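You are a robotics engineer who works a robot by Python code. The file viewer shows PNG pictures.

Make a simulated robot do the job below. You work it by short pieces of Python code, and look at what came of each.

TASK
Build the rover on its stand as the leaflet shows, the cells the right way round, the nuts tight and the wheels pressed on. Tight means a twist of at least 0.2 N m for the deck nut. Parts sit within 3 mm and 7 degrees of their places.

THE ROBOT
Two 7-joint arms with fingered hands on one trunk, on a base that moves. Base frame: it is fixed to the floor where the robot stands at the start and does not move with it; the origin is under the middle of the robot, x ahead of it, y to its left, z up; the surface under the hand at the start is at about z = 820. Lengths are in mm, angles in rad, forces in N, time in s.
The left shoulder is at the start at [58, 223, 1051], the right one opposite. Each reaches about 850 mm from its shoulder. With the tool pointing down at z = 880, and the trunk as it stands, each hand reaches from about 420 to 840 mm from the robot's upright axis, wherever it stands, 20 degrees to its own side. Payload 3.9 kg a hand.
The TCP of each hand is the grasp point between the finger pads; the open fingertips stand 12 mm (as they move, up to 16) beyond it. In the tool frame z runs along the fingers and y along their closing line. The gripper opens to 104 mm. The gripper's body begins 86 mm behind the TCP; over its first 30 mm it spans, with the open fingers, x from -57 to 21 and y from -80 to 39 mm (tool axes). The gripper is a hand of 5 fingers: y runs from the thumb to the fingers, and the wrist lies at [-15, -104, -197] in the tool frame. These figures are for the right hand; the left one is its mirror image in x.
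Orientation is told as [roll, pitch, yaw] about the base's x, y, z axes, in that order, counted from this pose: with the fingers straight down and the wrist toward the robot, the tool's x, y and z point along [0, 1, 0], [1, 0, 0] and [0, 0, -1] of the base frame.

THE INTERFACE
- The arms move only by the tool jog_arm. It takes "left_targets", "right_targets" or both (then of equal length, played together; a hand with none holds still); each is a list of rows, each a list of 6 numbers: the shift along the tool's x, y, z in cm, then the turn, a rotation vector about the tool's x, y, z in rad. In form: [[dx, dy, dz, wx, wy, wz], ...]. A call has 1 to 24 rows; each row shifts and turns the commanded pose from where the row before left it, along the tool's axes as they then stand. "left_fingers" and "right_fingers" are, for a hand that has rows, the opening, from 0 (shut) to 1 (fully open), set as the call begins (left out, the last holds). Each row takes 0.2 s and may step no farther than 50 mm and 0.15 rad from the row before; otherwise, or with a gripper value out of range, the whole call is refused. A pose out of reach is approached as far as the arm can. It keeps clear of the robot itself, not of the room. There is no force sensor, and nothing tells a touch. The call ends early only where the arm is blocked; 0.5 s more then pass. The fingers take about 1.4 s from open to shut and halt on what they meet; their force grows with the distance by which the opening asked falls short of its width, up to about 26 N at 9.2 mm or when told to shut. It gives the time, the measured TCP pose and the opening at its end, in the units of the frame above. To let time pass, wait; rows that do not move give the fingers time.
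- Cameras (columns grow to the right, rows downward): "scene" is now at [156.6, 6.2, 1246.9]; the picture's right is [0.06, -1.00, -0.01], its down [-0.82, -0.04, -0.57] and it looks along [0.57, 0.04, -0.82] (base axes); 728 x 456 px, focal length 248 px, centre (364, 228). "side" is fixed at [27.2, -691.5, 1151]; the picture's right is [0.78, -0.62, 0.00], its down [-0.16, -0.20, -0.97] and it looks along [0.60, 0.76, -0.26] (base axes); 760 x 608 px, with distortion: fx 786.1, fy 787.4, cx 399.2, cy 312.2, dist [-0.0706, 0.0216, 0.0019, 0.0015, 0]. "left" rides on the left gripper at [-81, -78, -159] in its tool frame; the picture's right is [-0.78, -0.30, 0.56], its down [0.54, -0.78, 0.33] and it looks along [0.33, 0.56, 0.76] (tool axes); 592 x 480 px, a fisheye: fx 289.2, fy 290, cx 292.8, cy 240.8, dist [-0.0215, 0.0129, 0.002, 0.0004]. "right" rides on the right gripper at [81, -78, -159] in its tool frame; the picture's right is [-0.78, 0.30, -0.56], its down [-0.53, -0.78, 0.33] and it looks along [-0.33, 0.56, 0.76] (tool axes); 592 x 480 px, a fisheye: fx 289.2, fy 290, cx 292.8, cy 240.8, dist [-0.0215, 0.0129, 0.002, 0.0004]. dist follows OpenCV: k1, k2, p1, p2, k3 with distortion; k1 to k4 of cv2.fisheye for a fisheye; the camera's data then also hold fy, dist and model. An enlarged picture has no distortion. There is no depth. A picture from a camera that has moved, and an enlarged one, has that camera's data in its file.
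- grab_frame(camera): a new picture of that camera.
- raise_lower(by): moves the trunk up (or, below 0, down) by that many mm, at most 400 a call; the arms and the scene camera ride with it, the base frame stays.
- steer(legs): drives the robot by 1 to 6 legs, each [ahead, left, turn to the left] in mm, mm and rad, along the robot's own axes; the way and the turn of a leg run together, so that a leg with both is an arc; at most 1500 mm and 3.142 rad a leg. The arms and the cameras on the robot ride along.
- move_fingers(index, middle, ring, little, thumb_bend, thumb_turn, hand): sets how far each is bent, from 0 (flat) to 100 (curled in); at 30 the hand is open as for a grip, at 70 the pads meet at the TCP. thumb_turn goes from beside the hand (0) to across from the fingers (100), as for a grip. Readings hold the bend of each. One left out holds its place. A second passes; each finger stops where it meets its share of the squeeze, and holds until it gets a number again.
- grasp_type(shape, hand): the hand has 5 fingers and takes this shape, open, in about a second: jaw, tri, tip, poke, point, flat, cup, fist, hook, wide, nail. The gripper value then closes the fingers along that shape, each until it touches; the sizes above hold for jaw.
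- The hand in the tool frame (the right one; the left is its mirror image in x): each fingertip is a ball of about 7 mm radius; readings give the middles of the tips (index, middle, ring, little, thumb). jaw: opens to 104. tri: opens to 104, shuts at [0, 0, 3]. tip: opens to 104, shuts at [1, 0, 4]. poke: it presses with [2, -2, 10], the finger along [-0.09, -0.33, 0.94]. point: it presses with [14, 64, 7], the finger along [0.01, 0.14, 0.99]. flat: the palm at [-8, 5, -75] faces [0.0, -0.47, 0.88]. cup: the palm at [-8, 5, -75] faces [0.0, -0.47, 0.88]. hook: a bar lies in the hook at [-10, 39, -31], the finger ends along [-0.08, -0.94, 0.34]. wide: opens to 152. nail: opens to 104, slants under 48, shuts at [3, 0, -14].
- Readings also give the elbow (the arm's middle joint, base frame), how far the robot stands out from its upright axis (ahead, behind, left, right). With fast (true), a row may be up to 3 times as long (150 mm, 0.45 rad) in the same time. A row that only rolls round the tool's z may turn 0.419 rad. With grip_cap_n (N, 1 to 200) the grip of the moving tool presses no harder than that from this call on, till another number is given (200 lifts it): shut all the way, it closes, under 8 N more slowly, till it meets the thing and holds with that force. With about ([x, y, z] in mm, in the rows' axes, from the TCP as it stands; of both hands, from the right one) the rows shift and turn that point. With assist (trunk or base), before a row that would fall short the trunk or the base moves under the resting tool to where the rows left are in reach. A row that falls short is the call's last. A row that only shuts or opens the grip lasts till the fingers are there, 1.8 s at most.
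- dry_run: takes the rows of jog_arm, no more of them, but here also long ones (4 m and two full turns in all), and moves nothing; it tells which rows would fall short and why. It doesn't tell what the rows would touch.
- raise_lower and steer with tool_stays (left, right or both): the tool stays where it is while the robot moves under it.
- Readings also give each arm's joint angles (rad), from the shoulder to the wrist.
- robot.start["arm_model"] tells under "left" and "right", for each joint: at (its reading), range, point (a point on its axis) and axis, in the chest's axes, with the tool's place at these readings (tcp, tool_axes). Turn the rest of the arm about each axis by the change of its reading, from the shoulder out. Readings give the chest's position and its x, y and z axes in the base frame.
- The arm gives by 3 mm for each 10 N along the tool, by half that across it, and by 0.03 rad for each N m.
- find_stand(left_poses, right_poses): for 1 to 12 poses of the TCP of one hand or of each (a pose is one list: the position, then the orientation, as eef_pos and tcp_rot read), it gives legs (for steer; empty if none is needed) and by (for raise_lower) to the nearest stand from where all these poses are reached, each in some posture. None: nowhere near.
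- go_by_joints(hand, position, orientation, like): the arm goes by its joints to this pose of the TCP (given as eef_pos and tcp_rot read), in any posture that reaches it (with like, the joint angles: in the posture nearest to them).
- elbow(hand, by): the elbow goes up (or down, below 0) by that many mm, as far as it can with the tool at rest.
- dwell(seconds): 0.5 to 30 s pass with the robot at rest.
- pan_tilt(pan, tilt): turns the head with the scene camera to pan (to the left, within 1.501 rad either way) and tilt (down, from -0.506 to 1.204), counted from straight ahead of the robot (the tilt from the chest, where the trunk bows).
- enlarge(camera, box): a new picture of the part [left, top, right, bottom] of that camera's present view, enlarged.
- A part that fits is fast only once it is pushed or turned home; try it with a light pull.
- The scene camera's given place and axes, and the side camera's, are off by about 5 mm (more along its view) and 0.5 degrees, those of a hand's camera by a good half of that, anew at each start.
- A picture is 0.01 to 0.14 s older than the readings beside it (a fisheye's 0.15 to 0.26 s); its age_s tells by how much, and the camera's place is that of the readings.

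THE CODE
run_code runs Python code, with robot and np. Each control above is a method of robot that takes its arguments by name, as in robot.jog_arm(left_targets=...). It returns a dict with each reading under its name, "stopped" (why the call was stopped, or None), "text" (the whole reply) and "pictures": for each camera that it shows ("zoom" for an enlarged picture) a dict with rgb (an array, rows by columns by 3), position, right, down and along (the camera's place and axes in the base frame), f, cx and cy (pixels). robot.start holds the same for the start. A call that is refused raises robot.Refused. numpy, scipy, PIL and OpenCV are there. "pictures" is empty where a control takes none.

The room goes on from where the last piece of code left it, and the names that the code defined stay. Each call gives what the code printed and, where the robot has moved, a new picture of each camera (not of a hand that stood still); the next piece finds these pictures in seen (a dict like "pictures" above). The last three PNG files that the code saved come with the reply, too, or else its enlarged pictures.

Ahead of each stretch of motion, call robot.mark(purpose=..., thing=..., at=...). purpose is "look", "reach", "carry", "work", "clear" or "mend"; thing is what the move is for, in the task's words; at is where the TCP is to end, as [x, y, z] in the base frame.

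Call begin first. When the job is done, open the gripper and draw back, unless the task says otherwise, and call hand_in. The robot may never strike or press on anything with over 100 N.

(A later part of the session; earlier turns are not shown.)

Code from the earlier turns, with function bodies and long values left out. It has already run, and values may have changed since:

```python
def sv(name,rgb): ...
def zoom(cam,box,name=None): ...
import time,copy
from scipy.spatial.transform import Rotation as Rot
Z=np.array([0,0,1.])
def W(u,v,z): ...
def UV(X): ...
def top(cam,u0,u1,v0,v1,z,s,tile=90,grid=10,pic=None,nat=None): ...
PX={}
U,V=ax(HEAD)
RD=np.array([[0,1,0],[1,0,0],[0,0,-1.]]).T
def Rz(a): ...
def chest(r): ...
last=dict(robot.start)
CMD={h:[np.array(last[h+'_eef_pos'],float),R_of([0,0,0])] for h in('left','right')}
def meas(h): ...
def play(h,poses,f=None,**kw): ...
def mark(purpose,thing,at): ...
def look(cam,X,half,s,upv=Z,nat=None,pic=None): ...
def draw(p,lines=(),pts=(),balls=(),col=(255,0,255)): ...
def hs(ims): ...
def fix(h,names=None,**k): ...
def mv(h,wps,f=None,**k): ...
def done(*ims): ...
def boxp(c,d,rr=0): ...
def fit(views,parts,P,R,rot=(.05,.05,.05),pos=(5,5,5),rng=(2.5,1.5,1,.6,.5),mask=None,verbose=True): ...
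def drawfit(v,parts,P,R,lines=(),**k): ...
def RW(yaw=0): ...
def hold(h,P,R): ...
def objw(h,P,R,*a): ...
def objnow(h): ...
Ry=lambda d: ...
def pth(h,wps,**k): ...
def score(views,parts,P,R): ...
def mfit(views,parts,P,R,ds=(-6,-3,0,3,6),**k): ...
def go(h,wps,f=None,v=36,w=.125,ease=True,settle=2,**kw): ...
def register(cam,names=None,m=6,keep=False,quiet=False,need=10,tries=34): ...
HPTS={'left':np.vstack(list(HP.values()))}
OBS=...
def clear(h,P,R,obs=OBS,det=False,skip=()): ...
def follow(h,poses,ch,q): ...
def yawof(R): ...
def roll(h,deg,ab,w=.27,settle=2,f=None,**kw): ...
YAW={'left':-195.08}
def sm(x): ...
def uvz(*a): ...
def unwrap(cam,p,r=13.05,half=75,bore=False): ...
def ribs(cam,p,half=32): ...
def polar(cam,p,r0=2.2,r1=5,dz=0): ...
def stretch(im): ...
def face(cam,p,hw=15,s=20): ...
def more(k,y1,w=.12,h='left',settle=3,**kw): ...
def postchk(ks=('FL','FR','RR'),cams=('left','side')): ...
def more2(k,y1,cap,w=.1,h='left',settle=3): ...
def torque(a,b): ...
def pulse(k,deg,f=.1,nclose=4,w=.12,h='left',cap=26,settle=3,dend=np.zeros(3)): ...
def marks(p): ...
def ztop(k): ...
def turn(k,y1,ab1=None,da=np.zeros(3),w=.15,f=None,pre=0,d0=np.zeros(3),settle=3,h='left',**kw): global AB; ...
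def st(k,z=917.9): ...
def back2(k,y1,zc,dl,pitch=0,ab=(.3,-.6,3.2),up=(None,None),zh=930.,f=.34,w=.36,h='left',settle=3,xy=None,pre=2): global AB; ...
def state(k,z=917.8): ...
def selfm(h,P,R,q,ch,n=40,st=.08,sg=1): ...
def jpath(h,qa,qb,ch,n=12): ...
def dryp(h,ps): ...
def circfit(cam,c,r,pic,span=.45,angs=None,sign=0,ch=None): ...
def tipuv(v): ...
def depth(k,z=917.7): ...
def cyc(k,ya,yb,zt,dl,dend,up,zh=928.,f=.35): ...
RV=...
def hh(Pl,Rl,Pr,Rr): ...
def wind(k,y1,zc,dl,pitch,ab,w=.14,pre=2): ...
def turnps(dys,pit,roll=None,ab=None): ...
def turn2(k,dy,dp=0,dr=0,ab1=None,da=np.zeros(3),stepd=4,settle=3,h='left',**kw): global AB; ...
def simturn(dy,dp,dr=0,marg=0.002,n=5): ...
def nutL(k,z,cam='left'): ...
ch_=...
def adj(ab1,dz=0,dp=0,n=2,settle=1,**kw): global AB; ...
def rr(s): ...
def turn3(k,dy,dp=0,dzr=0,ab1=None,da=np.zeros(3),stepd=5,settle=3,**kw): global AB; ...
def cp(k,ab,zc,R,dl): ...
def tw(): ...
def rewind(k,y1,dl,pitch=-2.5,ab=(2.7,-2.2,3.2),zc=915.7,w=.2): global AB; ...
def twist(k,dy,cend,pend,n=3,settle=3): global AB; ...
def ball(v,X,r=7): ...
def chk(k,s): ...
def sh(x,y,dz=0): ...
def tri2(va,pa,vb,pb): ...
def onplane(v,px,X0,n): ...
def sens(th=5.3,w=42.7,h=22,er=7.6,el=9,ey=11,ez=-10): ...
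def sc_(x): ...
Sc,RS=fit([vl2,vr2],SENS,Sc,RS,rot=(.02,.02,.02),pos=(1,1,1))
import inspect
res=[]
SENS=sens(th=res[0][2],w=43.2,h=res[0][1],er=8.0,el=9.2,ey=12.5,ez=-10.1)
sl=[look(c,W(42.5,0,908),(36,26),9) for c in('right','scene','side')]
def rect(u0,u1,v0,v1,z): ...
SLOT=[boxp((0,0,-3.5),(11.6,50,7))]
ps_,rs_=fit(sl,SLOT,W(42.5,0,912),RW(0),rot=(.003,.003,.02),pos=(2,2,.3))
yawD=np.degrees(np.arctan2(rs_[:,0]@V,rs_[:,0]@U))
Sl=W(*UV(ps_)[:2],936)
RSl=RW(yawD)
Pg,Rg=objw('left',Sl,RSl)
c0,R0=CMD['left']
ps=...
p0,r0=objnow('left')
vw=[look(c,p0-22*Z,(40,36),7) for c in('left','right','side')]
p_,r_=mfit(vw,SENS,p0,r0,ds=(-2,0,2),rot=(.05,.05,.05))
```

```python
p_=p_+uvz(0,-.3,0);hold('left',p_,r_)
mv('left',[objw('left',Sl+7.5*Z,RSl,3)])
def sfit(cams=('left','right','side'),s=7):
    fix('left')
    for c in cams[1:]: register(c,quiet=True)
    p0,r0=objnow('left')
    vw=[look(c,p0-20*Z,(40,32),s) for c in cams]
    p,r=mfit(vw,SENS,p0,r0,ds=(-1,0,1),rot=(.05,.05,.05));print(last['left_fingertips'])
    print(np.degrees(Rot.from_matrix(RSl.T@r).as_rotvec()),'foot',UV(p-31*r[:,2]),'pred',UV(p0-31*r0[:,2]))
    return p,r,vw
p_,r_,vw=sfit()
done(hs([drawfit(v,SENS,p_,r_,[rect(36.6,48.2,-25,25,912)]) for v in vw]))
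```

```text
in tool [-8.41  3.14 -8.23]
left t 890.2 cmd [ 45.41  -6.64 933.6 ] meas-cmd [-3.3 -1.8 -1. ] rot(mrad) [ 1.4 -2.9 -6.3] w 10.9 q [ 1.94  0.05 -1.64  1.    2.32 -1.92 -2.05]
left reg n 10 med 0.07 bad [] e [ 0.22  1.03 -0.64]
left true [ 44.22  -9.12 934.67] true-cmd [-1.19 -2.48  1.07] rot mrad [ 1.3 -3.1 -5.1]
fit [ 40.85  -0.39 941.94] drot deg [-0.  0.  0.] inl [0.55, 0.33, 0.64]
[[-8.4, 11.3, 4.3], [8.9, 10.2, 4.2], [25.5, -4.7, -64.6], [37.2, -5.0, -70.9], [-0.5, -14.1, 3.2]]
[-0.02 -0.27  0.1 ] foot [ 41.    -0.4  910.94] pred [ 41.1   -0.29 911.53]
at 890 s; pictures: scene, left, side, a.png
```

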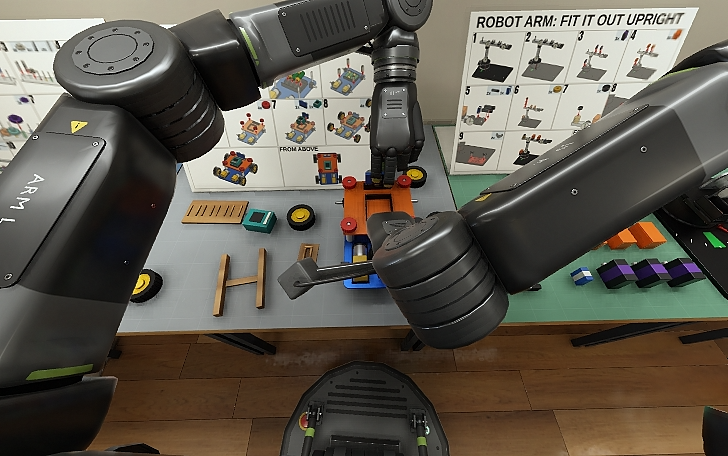

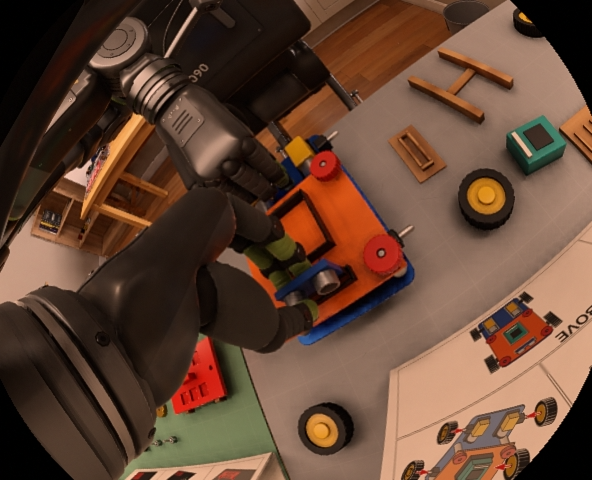

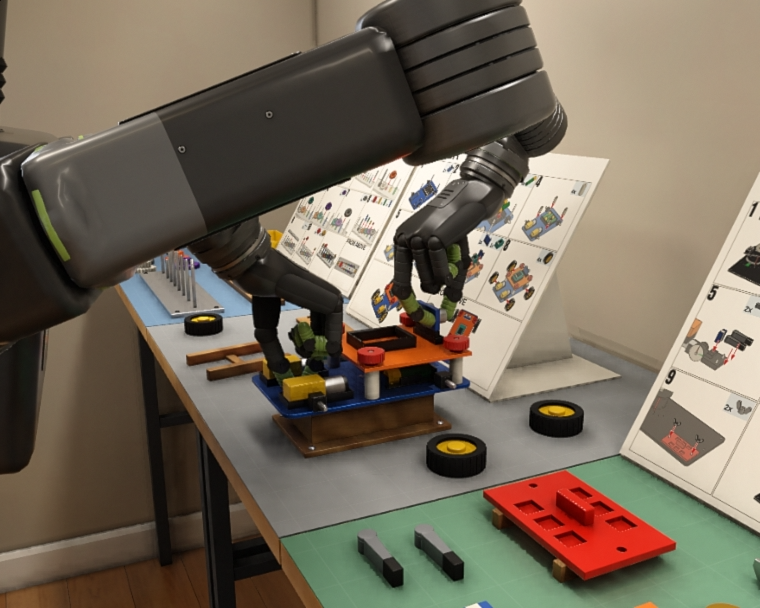

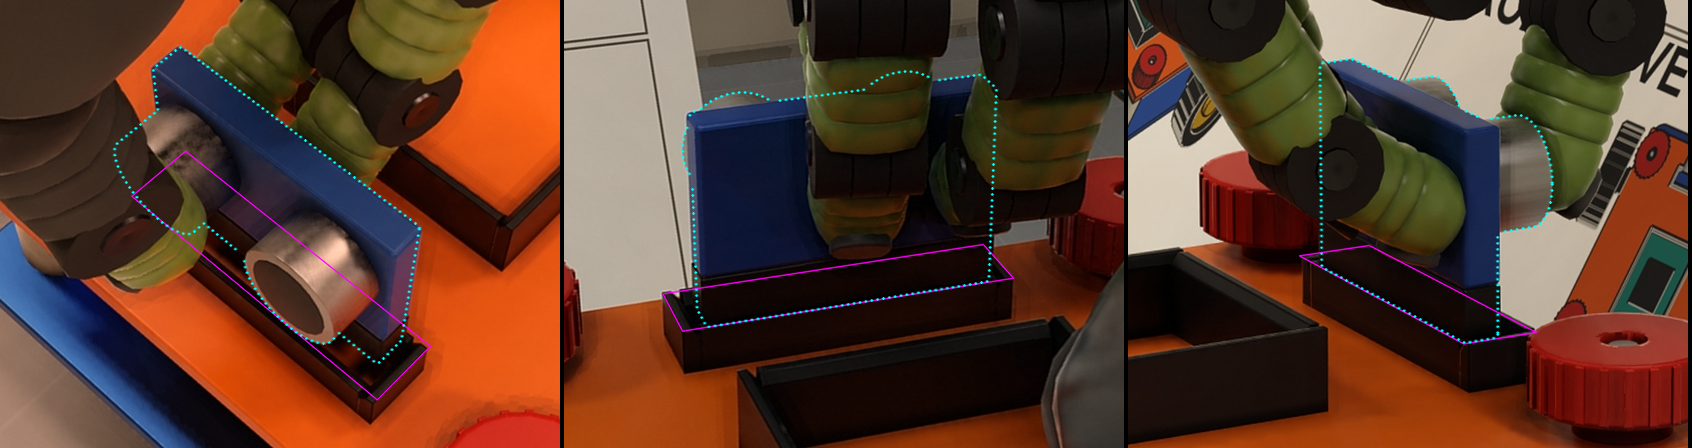

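```python
c0,R0=CMD['left']
go('left',[(c0+uvz(1.1,.3,-.3),R0,1.5),(c0+uvz(1.1,.3,-4.),R0,1.5)],ease=False)
p_,r_,vw=sfit()
done(hs([drawfit(v,SENS,p_,r_,[rect(36.6,48.2,-25,25,912)]) for v in vw]))
```

```text
left t 891.5 cmd [ 46.51  -6.34 929.6 ] meas-cmd [-2.6  -1.41 -2.7 ] rot(mrad) [ 1.4 -2.9 -5.3] w 10.9 q [ 1.93  0.06 -1.64  1.    2.31 -1.91 -2.05]
left reg n 10 med 0.08 bad [] e [-0.77  2.44  0.35]
left true [ 45.91  -8.07 929.27] true-cmd [-0.6  -1.73 -0.33] rot mrad [ 1.3 -4.3 -3.9]
fit [ 42.54   0.76 936.49] drot deg [-0.01 -0.03 -0.01] inl [0.58, 0.23, 0.44]
[[-8.4, 11.3, 4.3], [8.9, 10.2, 4.2], [25.5, -4.7, -64.6], [37.2, -5.0, -70.9], [-0.2, -14.4, 3.4]]
[-0.36 -0.78 -0.16] foot [ 42.96   0.56 905.49] pred [ 42.81   0.76 906.12]
at 892 s; pictures: scene, left, side, a.png
```

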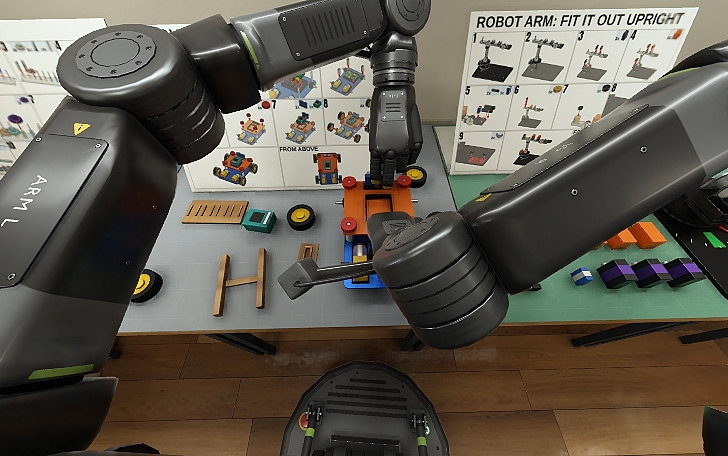

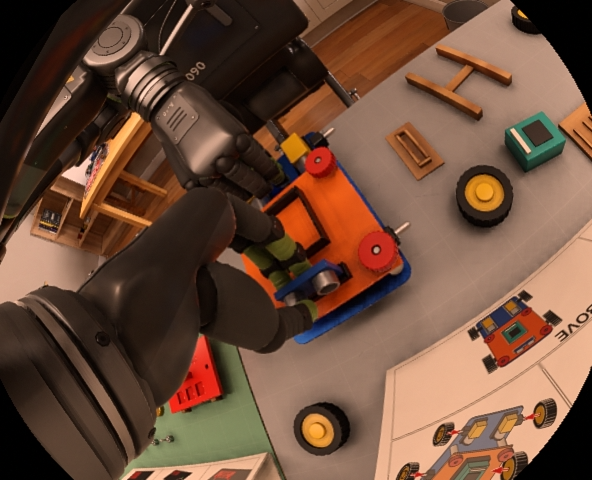

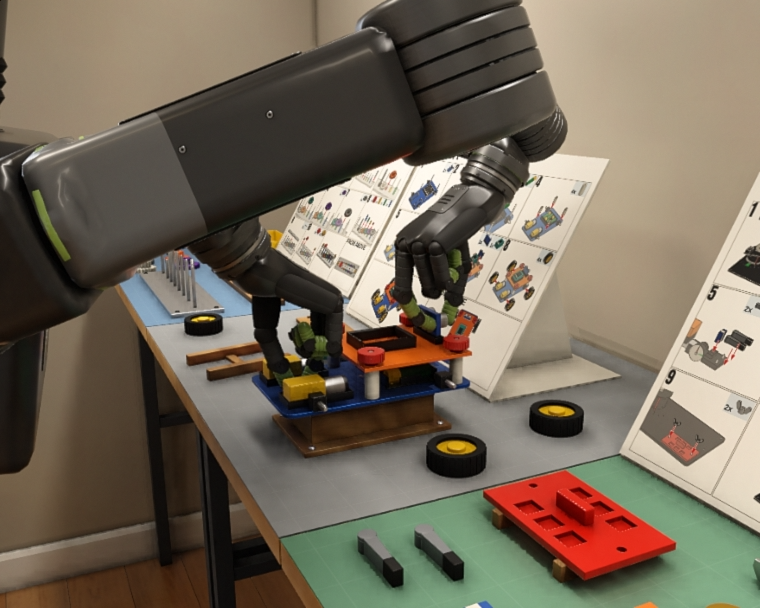

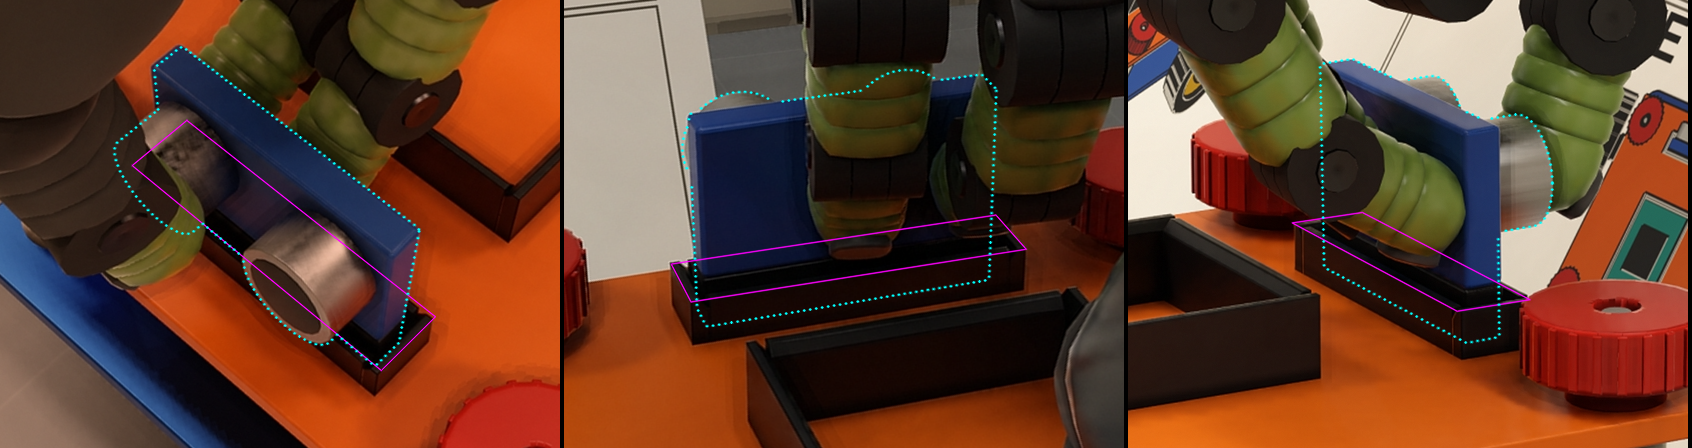

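```python
c1,R1=copy.deepcopy(CMD['left'])
mark('work','sensor',c1-2*Z)
go('left',[(c1+uvz(0,-.5,-6.5),R1,1.5)],ease=False,settle=3)
p_,r_,vw=sfit()
done(hs([drawfit(v,SENS,p_,r_,[rect(36.6,48.2,-25,25,912)]) for v in vw]))
```

```text
left t 893.6 cmd [ 46.51  -6.84 923.1 ] meas-cmd [-2.72 -0.83  2.9 ] rot(mrad) [ 1.4 -2.9 -5.3] w 11.1 q [ 1.92  0.05 -1.64  0.99  2.3  -1.92 -2.06]
left reg n 10 med 0.08 bad [] e [ 0.87  2.93 -0.87]
left true [ 46.44  -8.66 926.86] true-cmd [-0.08 -1.82  3.76] rot mrad [ 0.4 -3.7 -4.5]
fit [ 43.04  -0.08 934.97] drot deg [-0.   -0.01  0.  ] inl [0.62, 0.21, 0.47]
[[-9.2, 10.9, 4.5], [8.9, 10.2, 4.2], [25.5, -4.7, -64.6], [37.2, -5.0, -70.9], [-0.2, -14.4, 3.4]]
[ 0.12 -0.58 -0.33] foot [ 43.36  -0.01 903.97] pred [ 43.33   0.15 903.71]
at 894 s; pictures: scene, right, side, a.png
```

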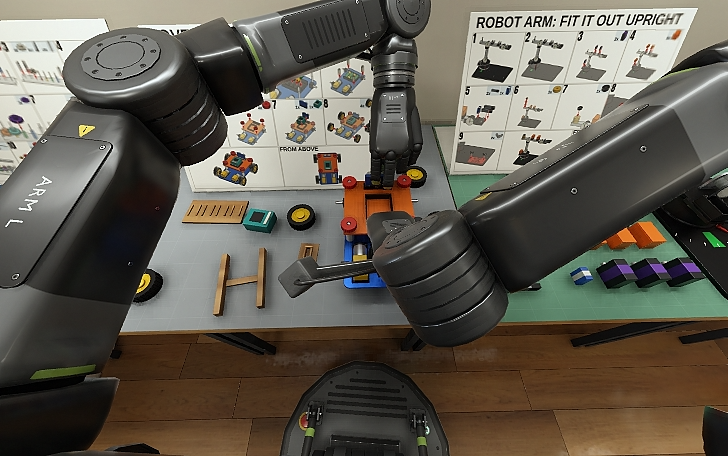

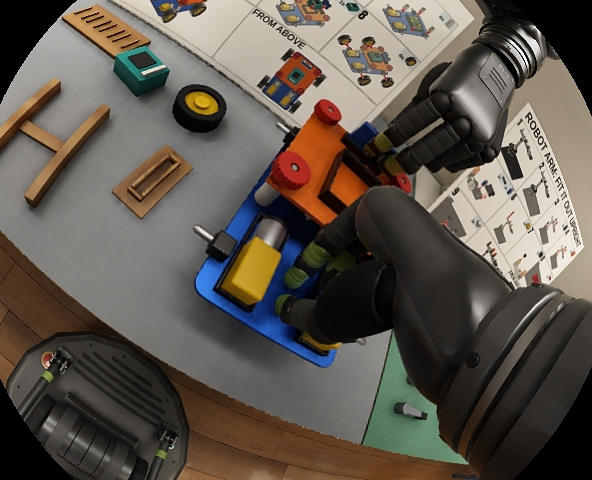

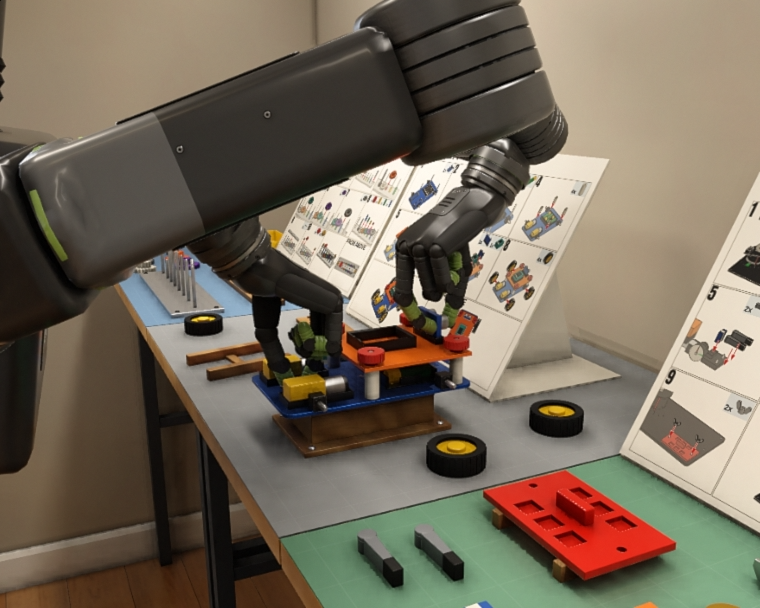

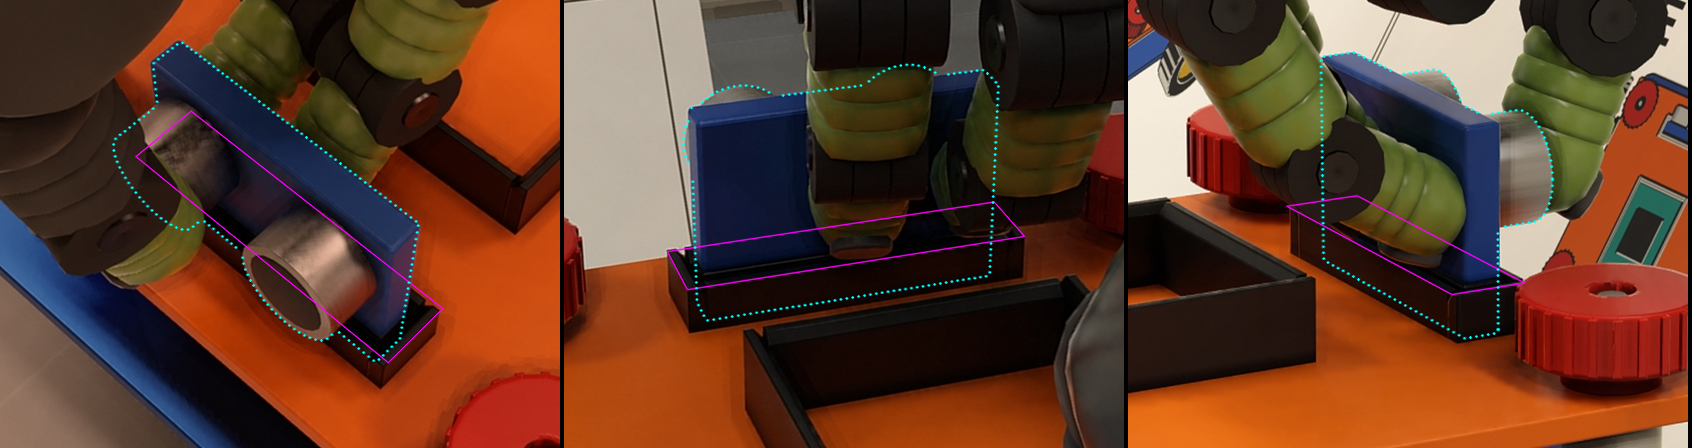

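```python
vprev=vw
go('left',[(c1+uvz(-.3,-.5,1.2),R1,2)],ease=False,settle=3)
p_,r_,vw=sfit()
s2=look('side',W(42.5,0,905),(60,40),7)
ps2,rs2=fit([look('side',W(42.5,0,908),(36,26),9),look('right',W(42.5,0,908),(36,26),9)],SLOT,W(42.8,0,912.5),RW(0),rot=(.01,.01,.01),pos=(2,2,2))
done(hs([drawfit(v,SENS,p_,r_,[rect(36.6,48.2,-25,25,912)]) for v in vw]),draw(s2,ch_))
```

```text
left t 895.2 cmd [ 46.21  -6.84 930.8 ] meas-cmd [-1.92 -3.18 -1.7 ] rot(mrad) [ 3.4 -2.9 -5.2] w 11.2 q [ 1.93  0.05 -1.63  1.    2.3  -1.92 -2.05]
left reg n 10 med 0.06 bad [] e [-0.23  2.38 -0.61]
left true [ 45.7   -9.42 929.84] true-cmd [-0.51 -2.58 -0.96] rot mrad [ 1.8 -3.4 -5. ]
fit [ 42.11  -0.03 936.76] drot deg [-0.   -0.01 -0.  ] inl [0.67, 0.26, 0.44]
[[-9.4, 12.4, 4.3], [8.3, 11.1, 2.9], [25.5, -4.7, -64.6], [37.2, -5.0, -70.9], [-1.3, -13.2, 2.4]]
[ 0.01 -1.11 -0.38] foot [ 42.71  -0.03 905.77] pred [ 42.59  -0.58 906.7 ]
fit [ 41.    -0.03 913.86] drot deg [ 1.18 -0.14 -0.61] inl [0.29, 0.38]
at 895 s; pictures: scene, right, left, side, a.png, b.png
```

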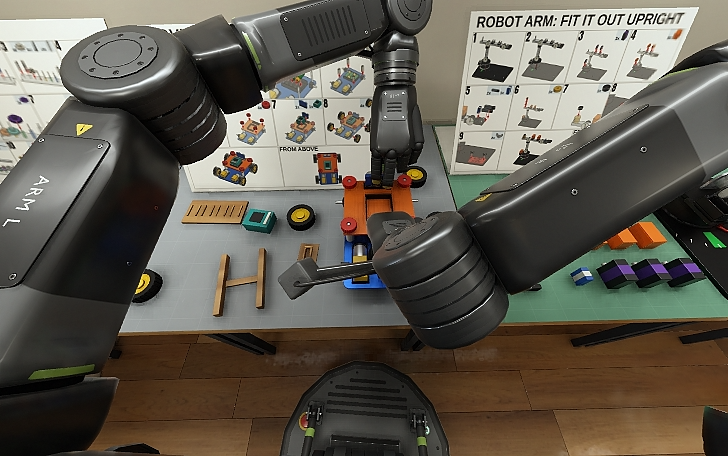

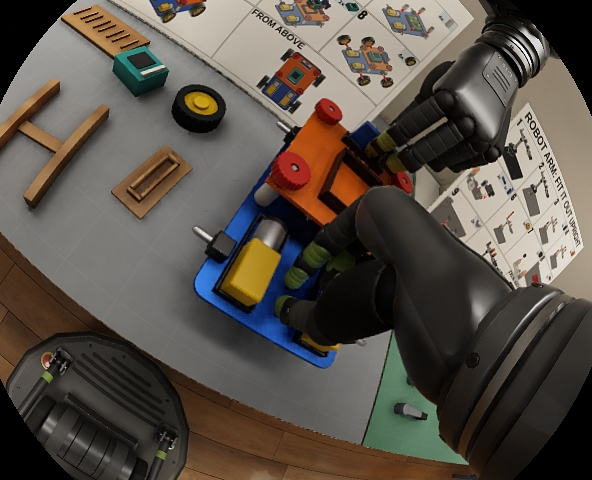

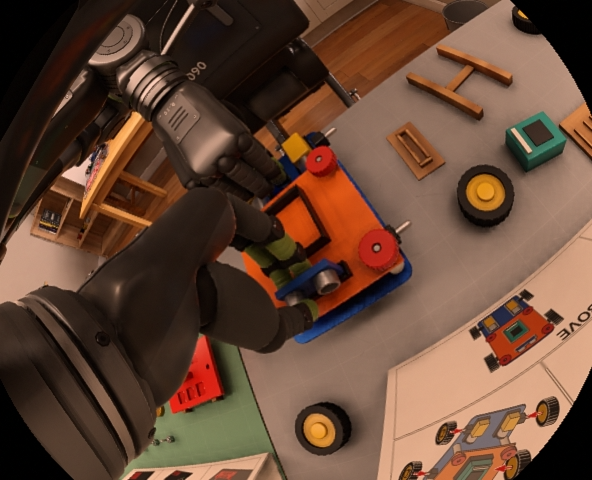

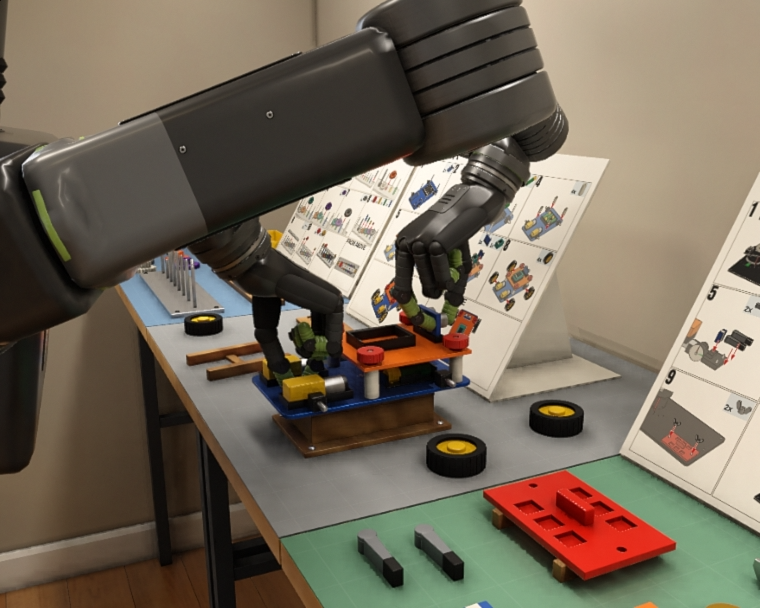

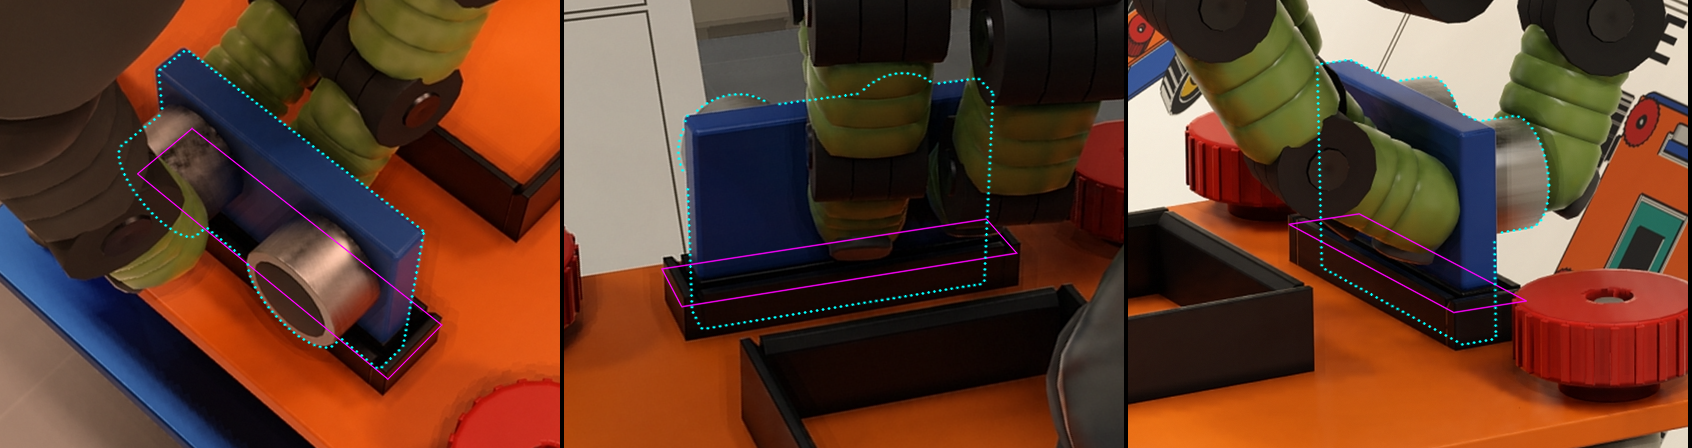

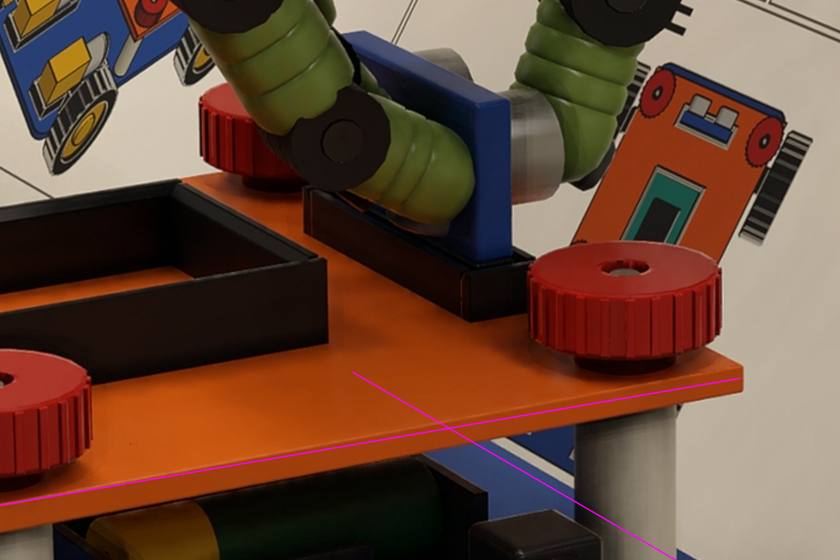

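```python
register('scene',quiet=True)
C0=W(26,235,835)
vc=[look(c,C0,(48,40),7) for c in('left','right','scene')]
pic=zoom('scene',[305,140,350,190]); 
pic2=zoom('scene',[275,95,330,150])
done(hs([v['rgb'] for v in vc]),hs([pic['rgb'],pic2['rgb']]))
```

```text
at 895 s; pictures: b.png
```

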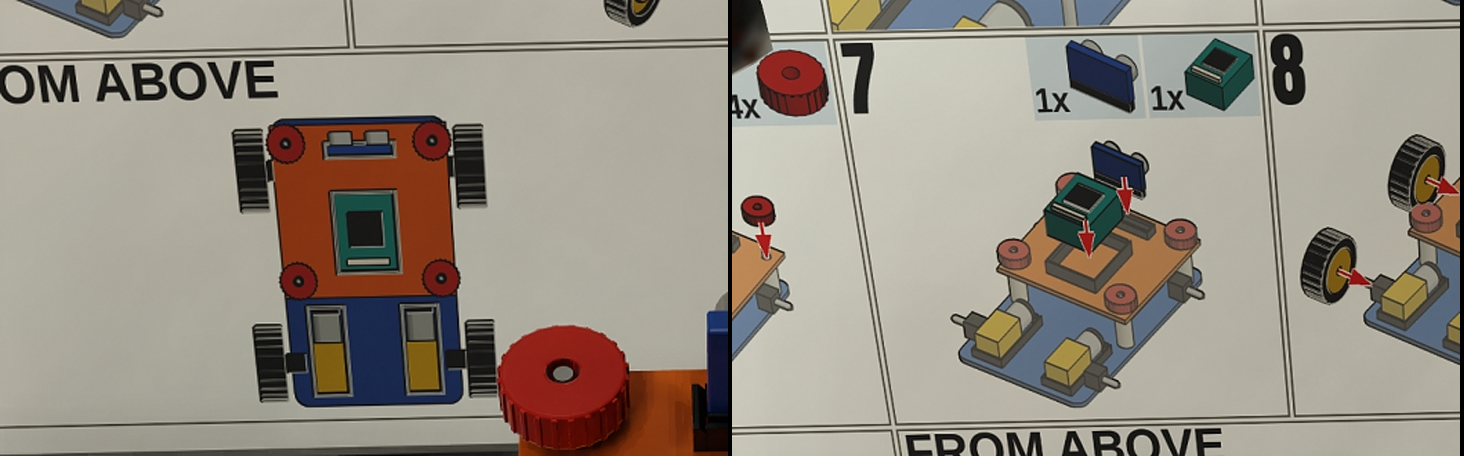

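View /tmp/a.png

```text
The path /tmp/a.png does not exist. Please provide a valid path.
```

```python
done(hs([v['rgb'] for v in vc]))
```

```text
at 895 s; pictures: none, as the robot has not moved
```

```python
sv('ct1.png',hs([v['rgb'] for v in vc]))
sv('ct2.png',hs([top(c,-20,70,190,280,845,7) for c in('left','right','scene')]))
```

```text
at 895 s; pictures: ct2.png
```

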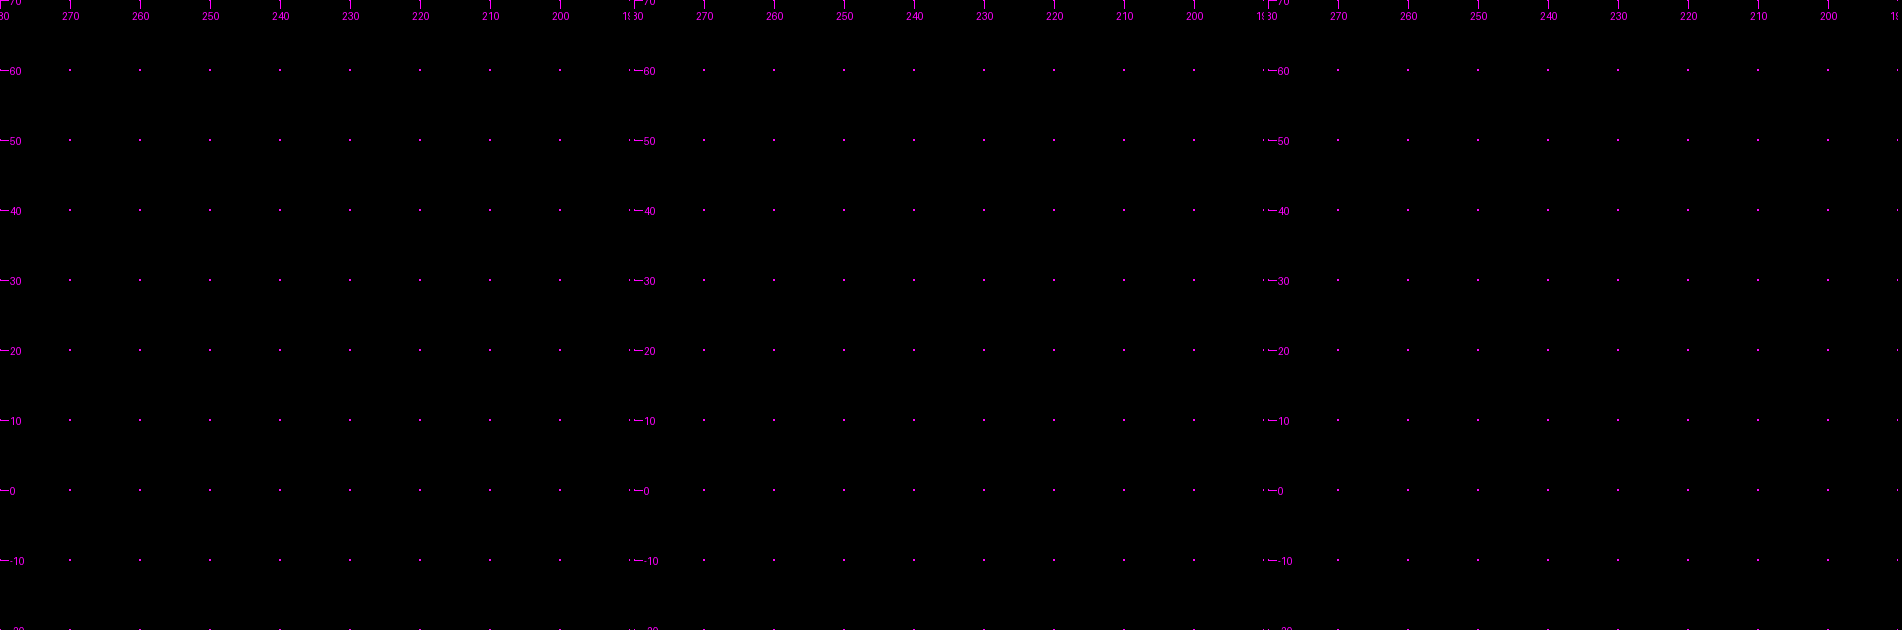

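```python
C0=C0-26*U-235*V-835*Z;print(C0,UV(Sl),UV(CMD['left'][0]),sum(PX[k] for k in('FL','FR','RL','RR'))/4)
Ct=W(26,235,835)
vc=[look(c,Ct,(48,40),7) for c in('left','right','scene')]
done(hs([v['rgb'] for v in vc]),hs([top(c,-20,70,190,280,845,7) for c in('left','right','scene')]))
```

```text
[508.8  -73.98   0.  ] [ 42.43  -0.04 936.  ] [ 46.21  -6.84 930.8 ] [508.8  -73.98 916.63]
at 895 s; pictures: b.png
```

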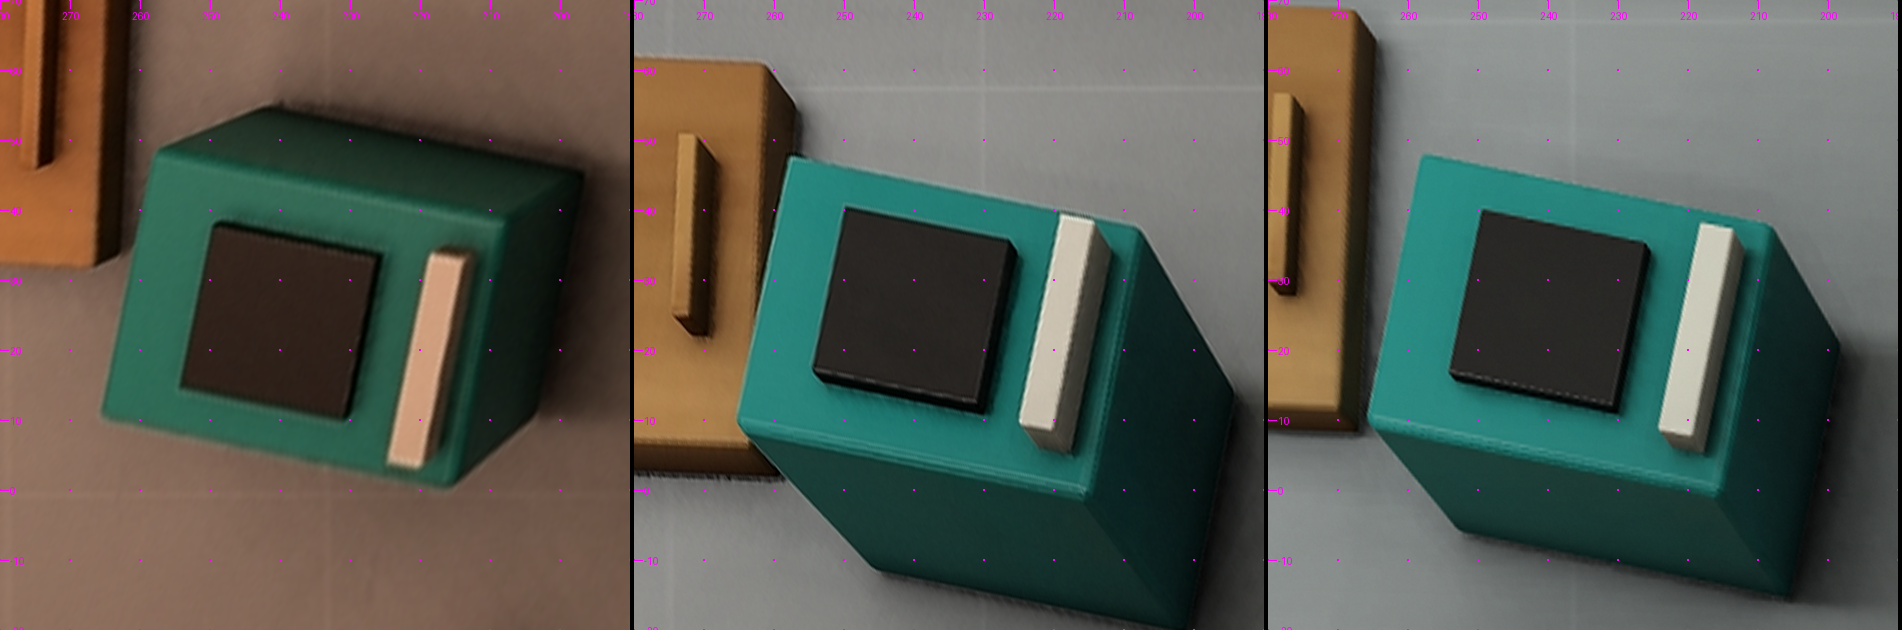

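```python
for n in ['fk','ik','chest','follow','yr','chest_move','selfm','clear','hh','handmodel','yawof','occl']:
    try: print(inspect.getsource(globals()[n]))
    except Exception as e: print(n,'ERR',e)
print(type(HPTS), HPTS if len(str(HPTS))<3000 else str(HPTS)[:3000]);print(OBS);print(RV)
print(robot.start['arm_model']['left']['range'],robot.start['arm_model']['right']['range'])
print({k:v for k,v in last.items() if k!='text'})
```

```text
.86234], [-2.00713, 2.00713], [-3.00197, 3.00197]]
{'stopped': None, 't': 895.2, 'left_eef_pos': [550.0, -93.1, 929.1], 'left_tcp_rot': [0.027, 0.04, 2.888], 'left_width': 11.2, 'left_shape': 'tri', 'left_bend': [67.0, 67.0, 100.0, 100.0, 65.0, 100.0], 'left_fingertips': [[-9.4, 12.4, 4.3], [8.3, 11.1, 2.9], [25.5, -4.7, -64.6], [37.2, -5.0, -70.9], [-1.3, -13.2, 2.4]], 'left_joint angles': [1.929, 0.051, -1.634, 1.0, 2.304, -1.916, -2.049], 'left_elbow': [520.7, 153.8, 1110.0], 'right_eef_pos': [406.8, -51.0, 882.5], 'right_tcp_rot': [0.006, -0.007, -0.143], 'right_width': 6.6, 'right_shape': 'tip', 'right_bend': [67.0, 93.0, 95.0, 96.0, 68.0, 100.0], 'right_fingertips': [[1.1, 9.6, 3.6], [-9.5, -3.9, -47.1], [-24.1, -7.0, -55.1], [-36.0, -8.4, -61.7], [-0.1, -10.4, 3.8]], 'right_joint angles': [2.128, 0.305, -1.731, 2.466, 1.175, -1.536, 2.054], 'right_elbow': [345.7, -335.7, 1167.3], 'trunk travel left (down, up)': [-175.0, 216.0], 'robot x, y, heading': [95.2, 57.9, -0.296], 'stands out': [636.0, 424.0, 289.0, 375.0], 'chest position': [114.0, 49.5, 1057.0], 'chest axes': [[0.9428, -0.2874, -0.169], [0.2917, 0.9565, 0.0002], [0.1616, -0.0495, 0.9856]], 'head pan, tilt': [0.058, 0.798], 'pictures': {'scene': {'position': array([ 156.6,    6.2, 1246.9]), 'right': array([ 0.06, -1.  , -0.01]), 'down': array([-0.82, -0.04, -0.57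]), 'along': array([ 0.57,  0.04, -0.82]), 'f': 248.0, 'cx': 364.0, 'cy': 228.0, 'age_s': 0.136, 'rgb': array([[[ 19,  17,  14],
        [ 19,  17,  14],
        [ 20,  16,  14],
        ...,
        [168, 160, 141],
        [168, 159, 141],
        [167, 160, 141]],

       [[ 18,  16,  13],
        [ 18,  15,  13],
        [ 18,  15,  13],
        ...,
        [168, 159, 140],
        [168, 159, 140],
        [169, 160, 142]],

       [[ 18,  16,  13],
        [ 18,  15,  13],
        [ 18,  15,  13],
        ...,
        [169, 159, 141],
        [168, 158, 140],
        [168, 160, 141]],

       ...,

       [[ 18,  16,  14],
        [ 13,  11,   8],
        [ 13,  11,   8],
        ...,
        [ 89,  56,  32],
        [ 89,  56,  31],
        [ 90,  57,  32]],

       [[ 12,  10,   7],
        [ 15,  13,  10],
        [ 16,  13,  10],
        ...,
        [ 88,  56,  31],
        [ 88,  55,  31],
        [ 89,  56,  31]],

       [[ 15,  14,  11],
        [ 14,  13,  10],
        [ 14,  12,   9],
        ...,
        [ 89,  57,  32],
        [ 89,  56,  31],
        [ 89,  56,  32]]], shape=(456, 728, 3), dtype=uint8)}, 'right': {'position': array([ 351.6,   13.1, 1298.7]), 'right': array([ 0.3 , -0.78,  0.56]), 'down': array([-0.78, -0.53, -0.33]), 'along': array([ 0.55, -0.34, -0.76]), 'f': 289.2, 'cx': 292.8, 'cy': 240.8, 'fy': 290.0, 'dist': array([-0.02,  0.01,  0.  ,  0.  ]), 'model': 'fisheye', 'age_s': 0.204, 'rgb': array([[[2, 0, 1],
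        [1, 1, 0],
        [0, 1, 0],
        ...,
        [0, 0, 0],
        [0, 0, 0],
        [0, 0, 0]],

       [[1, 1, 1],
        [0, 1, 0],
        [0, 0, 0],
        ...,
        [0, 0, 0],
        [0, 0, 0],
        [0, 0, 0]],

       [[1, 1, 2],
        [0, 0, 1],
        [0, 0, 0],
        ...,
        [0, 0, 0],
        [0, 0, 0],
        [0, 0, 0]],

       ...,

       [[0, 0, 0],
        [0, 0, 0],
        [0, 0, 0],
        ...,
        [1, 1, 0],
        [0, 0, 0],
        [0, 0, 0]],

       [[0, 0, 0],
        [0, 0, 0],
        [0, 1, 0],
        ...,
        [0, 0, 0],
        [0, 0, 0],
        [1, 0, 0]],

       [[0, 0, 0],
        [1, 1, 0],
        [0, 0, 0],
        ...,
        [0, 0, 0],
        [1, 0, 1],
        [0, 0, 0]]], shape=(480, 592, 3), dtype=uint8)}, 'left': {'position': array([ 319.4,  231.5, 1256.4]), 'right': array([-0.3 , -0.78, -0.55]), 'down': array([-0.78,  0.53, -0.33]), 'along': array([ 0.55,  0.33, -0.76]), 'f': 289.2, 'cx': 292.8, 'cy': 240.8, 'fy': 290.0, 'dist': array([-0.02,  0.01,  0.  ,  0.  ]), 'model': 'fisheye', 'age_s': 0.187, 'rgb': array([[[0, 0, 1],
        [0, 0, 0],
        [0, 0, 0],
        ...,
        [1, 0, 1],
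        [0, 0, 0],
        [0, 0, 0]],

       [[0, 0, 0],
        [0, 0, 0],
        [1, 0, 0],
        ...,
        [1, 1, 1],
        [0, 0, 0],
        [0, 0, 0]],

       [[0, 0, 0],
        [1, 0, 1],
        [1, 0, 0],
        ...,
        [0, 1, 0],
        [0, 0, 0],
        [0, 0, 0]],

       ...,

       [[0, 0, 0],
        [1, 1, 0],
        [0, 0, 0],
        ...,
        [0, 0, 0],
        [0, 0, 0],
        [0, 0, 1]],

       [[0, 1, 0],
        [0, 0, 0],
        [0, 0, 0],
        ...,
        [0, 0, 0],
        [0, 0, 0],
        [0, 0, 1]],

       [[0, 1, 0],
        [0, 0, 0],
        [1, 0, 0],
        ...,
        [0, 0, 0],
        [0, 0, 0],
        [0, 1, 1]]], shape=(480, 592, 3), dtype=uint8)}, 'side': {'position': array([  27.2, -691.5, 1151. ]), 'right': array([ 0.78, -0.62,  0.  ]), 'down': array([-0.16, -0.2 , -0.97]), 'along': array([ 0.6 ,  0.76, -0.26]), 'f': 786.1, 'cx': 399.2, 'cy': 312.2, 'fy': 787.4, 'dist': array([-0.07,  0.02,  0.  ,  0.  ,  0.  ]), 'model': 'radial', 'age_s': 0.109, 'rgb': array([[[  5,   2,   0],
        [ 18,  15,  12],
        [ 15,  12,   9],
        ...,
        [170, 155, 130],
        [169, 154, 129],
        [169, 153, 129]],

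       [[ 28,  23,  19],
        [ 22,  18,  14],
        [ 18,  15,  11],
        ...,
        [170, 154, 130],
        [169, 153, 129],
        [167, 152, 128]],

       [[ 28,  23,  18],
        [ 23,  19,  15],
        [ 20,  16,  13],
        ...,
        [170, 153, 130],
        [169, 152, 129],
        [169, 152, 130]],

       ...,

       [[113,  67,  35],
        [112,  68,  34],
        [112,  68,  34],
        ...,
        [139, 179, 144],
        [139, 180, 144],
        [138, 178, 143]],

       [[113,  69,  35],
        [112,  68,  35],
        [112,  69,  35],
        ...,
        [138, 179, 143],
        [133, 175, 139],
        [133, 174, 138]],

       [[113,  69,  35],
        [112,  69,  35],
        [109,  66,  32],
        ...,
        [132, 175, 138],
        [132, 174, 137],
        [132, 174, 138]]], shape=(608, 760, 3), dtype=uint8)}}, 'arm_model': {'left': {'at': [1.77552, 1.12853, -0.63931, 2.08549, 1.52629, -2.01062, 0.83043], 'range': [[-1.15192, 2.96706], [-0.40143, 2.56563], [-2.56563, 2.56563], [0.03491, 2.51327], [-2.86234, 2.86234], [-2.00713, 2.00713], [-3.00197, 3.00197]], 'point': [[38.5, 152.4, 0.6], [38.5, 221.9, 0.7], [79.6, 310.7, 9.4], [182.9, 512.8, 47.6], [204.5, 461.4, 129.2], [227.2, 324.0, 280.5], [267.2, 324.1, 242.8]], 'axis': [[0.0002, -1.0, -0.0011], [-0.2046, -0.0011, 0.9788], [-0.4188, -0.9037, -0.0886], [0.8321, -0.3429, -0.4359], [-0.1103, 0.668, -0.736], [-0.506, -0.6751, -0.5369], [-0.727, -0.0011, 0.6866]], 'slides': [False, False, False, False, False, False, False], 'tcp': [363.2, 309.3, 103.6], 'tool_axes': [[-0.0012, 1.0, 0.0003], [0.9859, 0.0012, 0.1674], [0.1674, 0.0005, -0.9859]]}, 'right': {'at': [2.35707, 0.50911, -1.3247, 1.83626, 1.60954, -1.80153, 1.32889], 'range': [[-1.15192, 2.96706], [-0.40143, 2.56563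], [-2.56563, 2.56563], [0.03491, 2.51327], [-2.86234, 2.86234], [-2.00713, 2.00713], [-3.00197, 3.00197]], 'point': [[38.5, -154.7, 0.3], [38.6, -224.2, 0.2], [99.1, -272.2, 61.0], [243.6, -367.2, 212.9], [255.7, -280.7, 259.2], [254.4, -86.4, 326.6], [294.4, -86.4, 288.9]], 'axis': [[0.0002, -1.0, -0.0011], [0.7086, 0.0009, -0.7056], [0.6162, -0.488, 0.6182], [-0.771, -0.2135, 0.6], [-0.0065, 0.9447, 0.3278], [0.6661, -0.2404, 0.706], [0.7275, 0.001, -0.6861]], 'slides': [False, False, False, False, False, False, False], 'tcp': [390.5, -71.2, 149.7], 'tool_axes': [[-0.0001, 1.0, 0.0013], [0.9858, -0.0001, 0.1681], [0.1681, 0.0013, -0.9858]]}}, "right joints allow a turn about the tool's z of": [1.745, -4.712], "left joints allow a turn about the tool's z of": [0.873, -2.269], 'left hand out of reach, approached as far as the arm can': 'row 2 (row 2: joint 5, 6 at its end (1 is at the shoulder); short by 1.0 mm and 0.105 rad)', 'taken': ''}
at 895 s; pictures: none, as the robot has not moved
```

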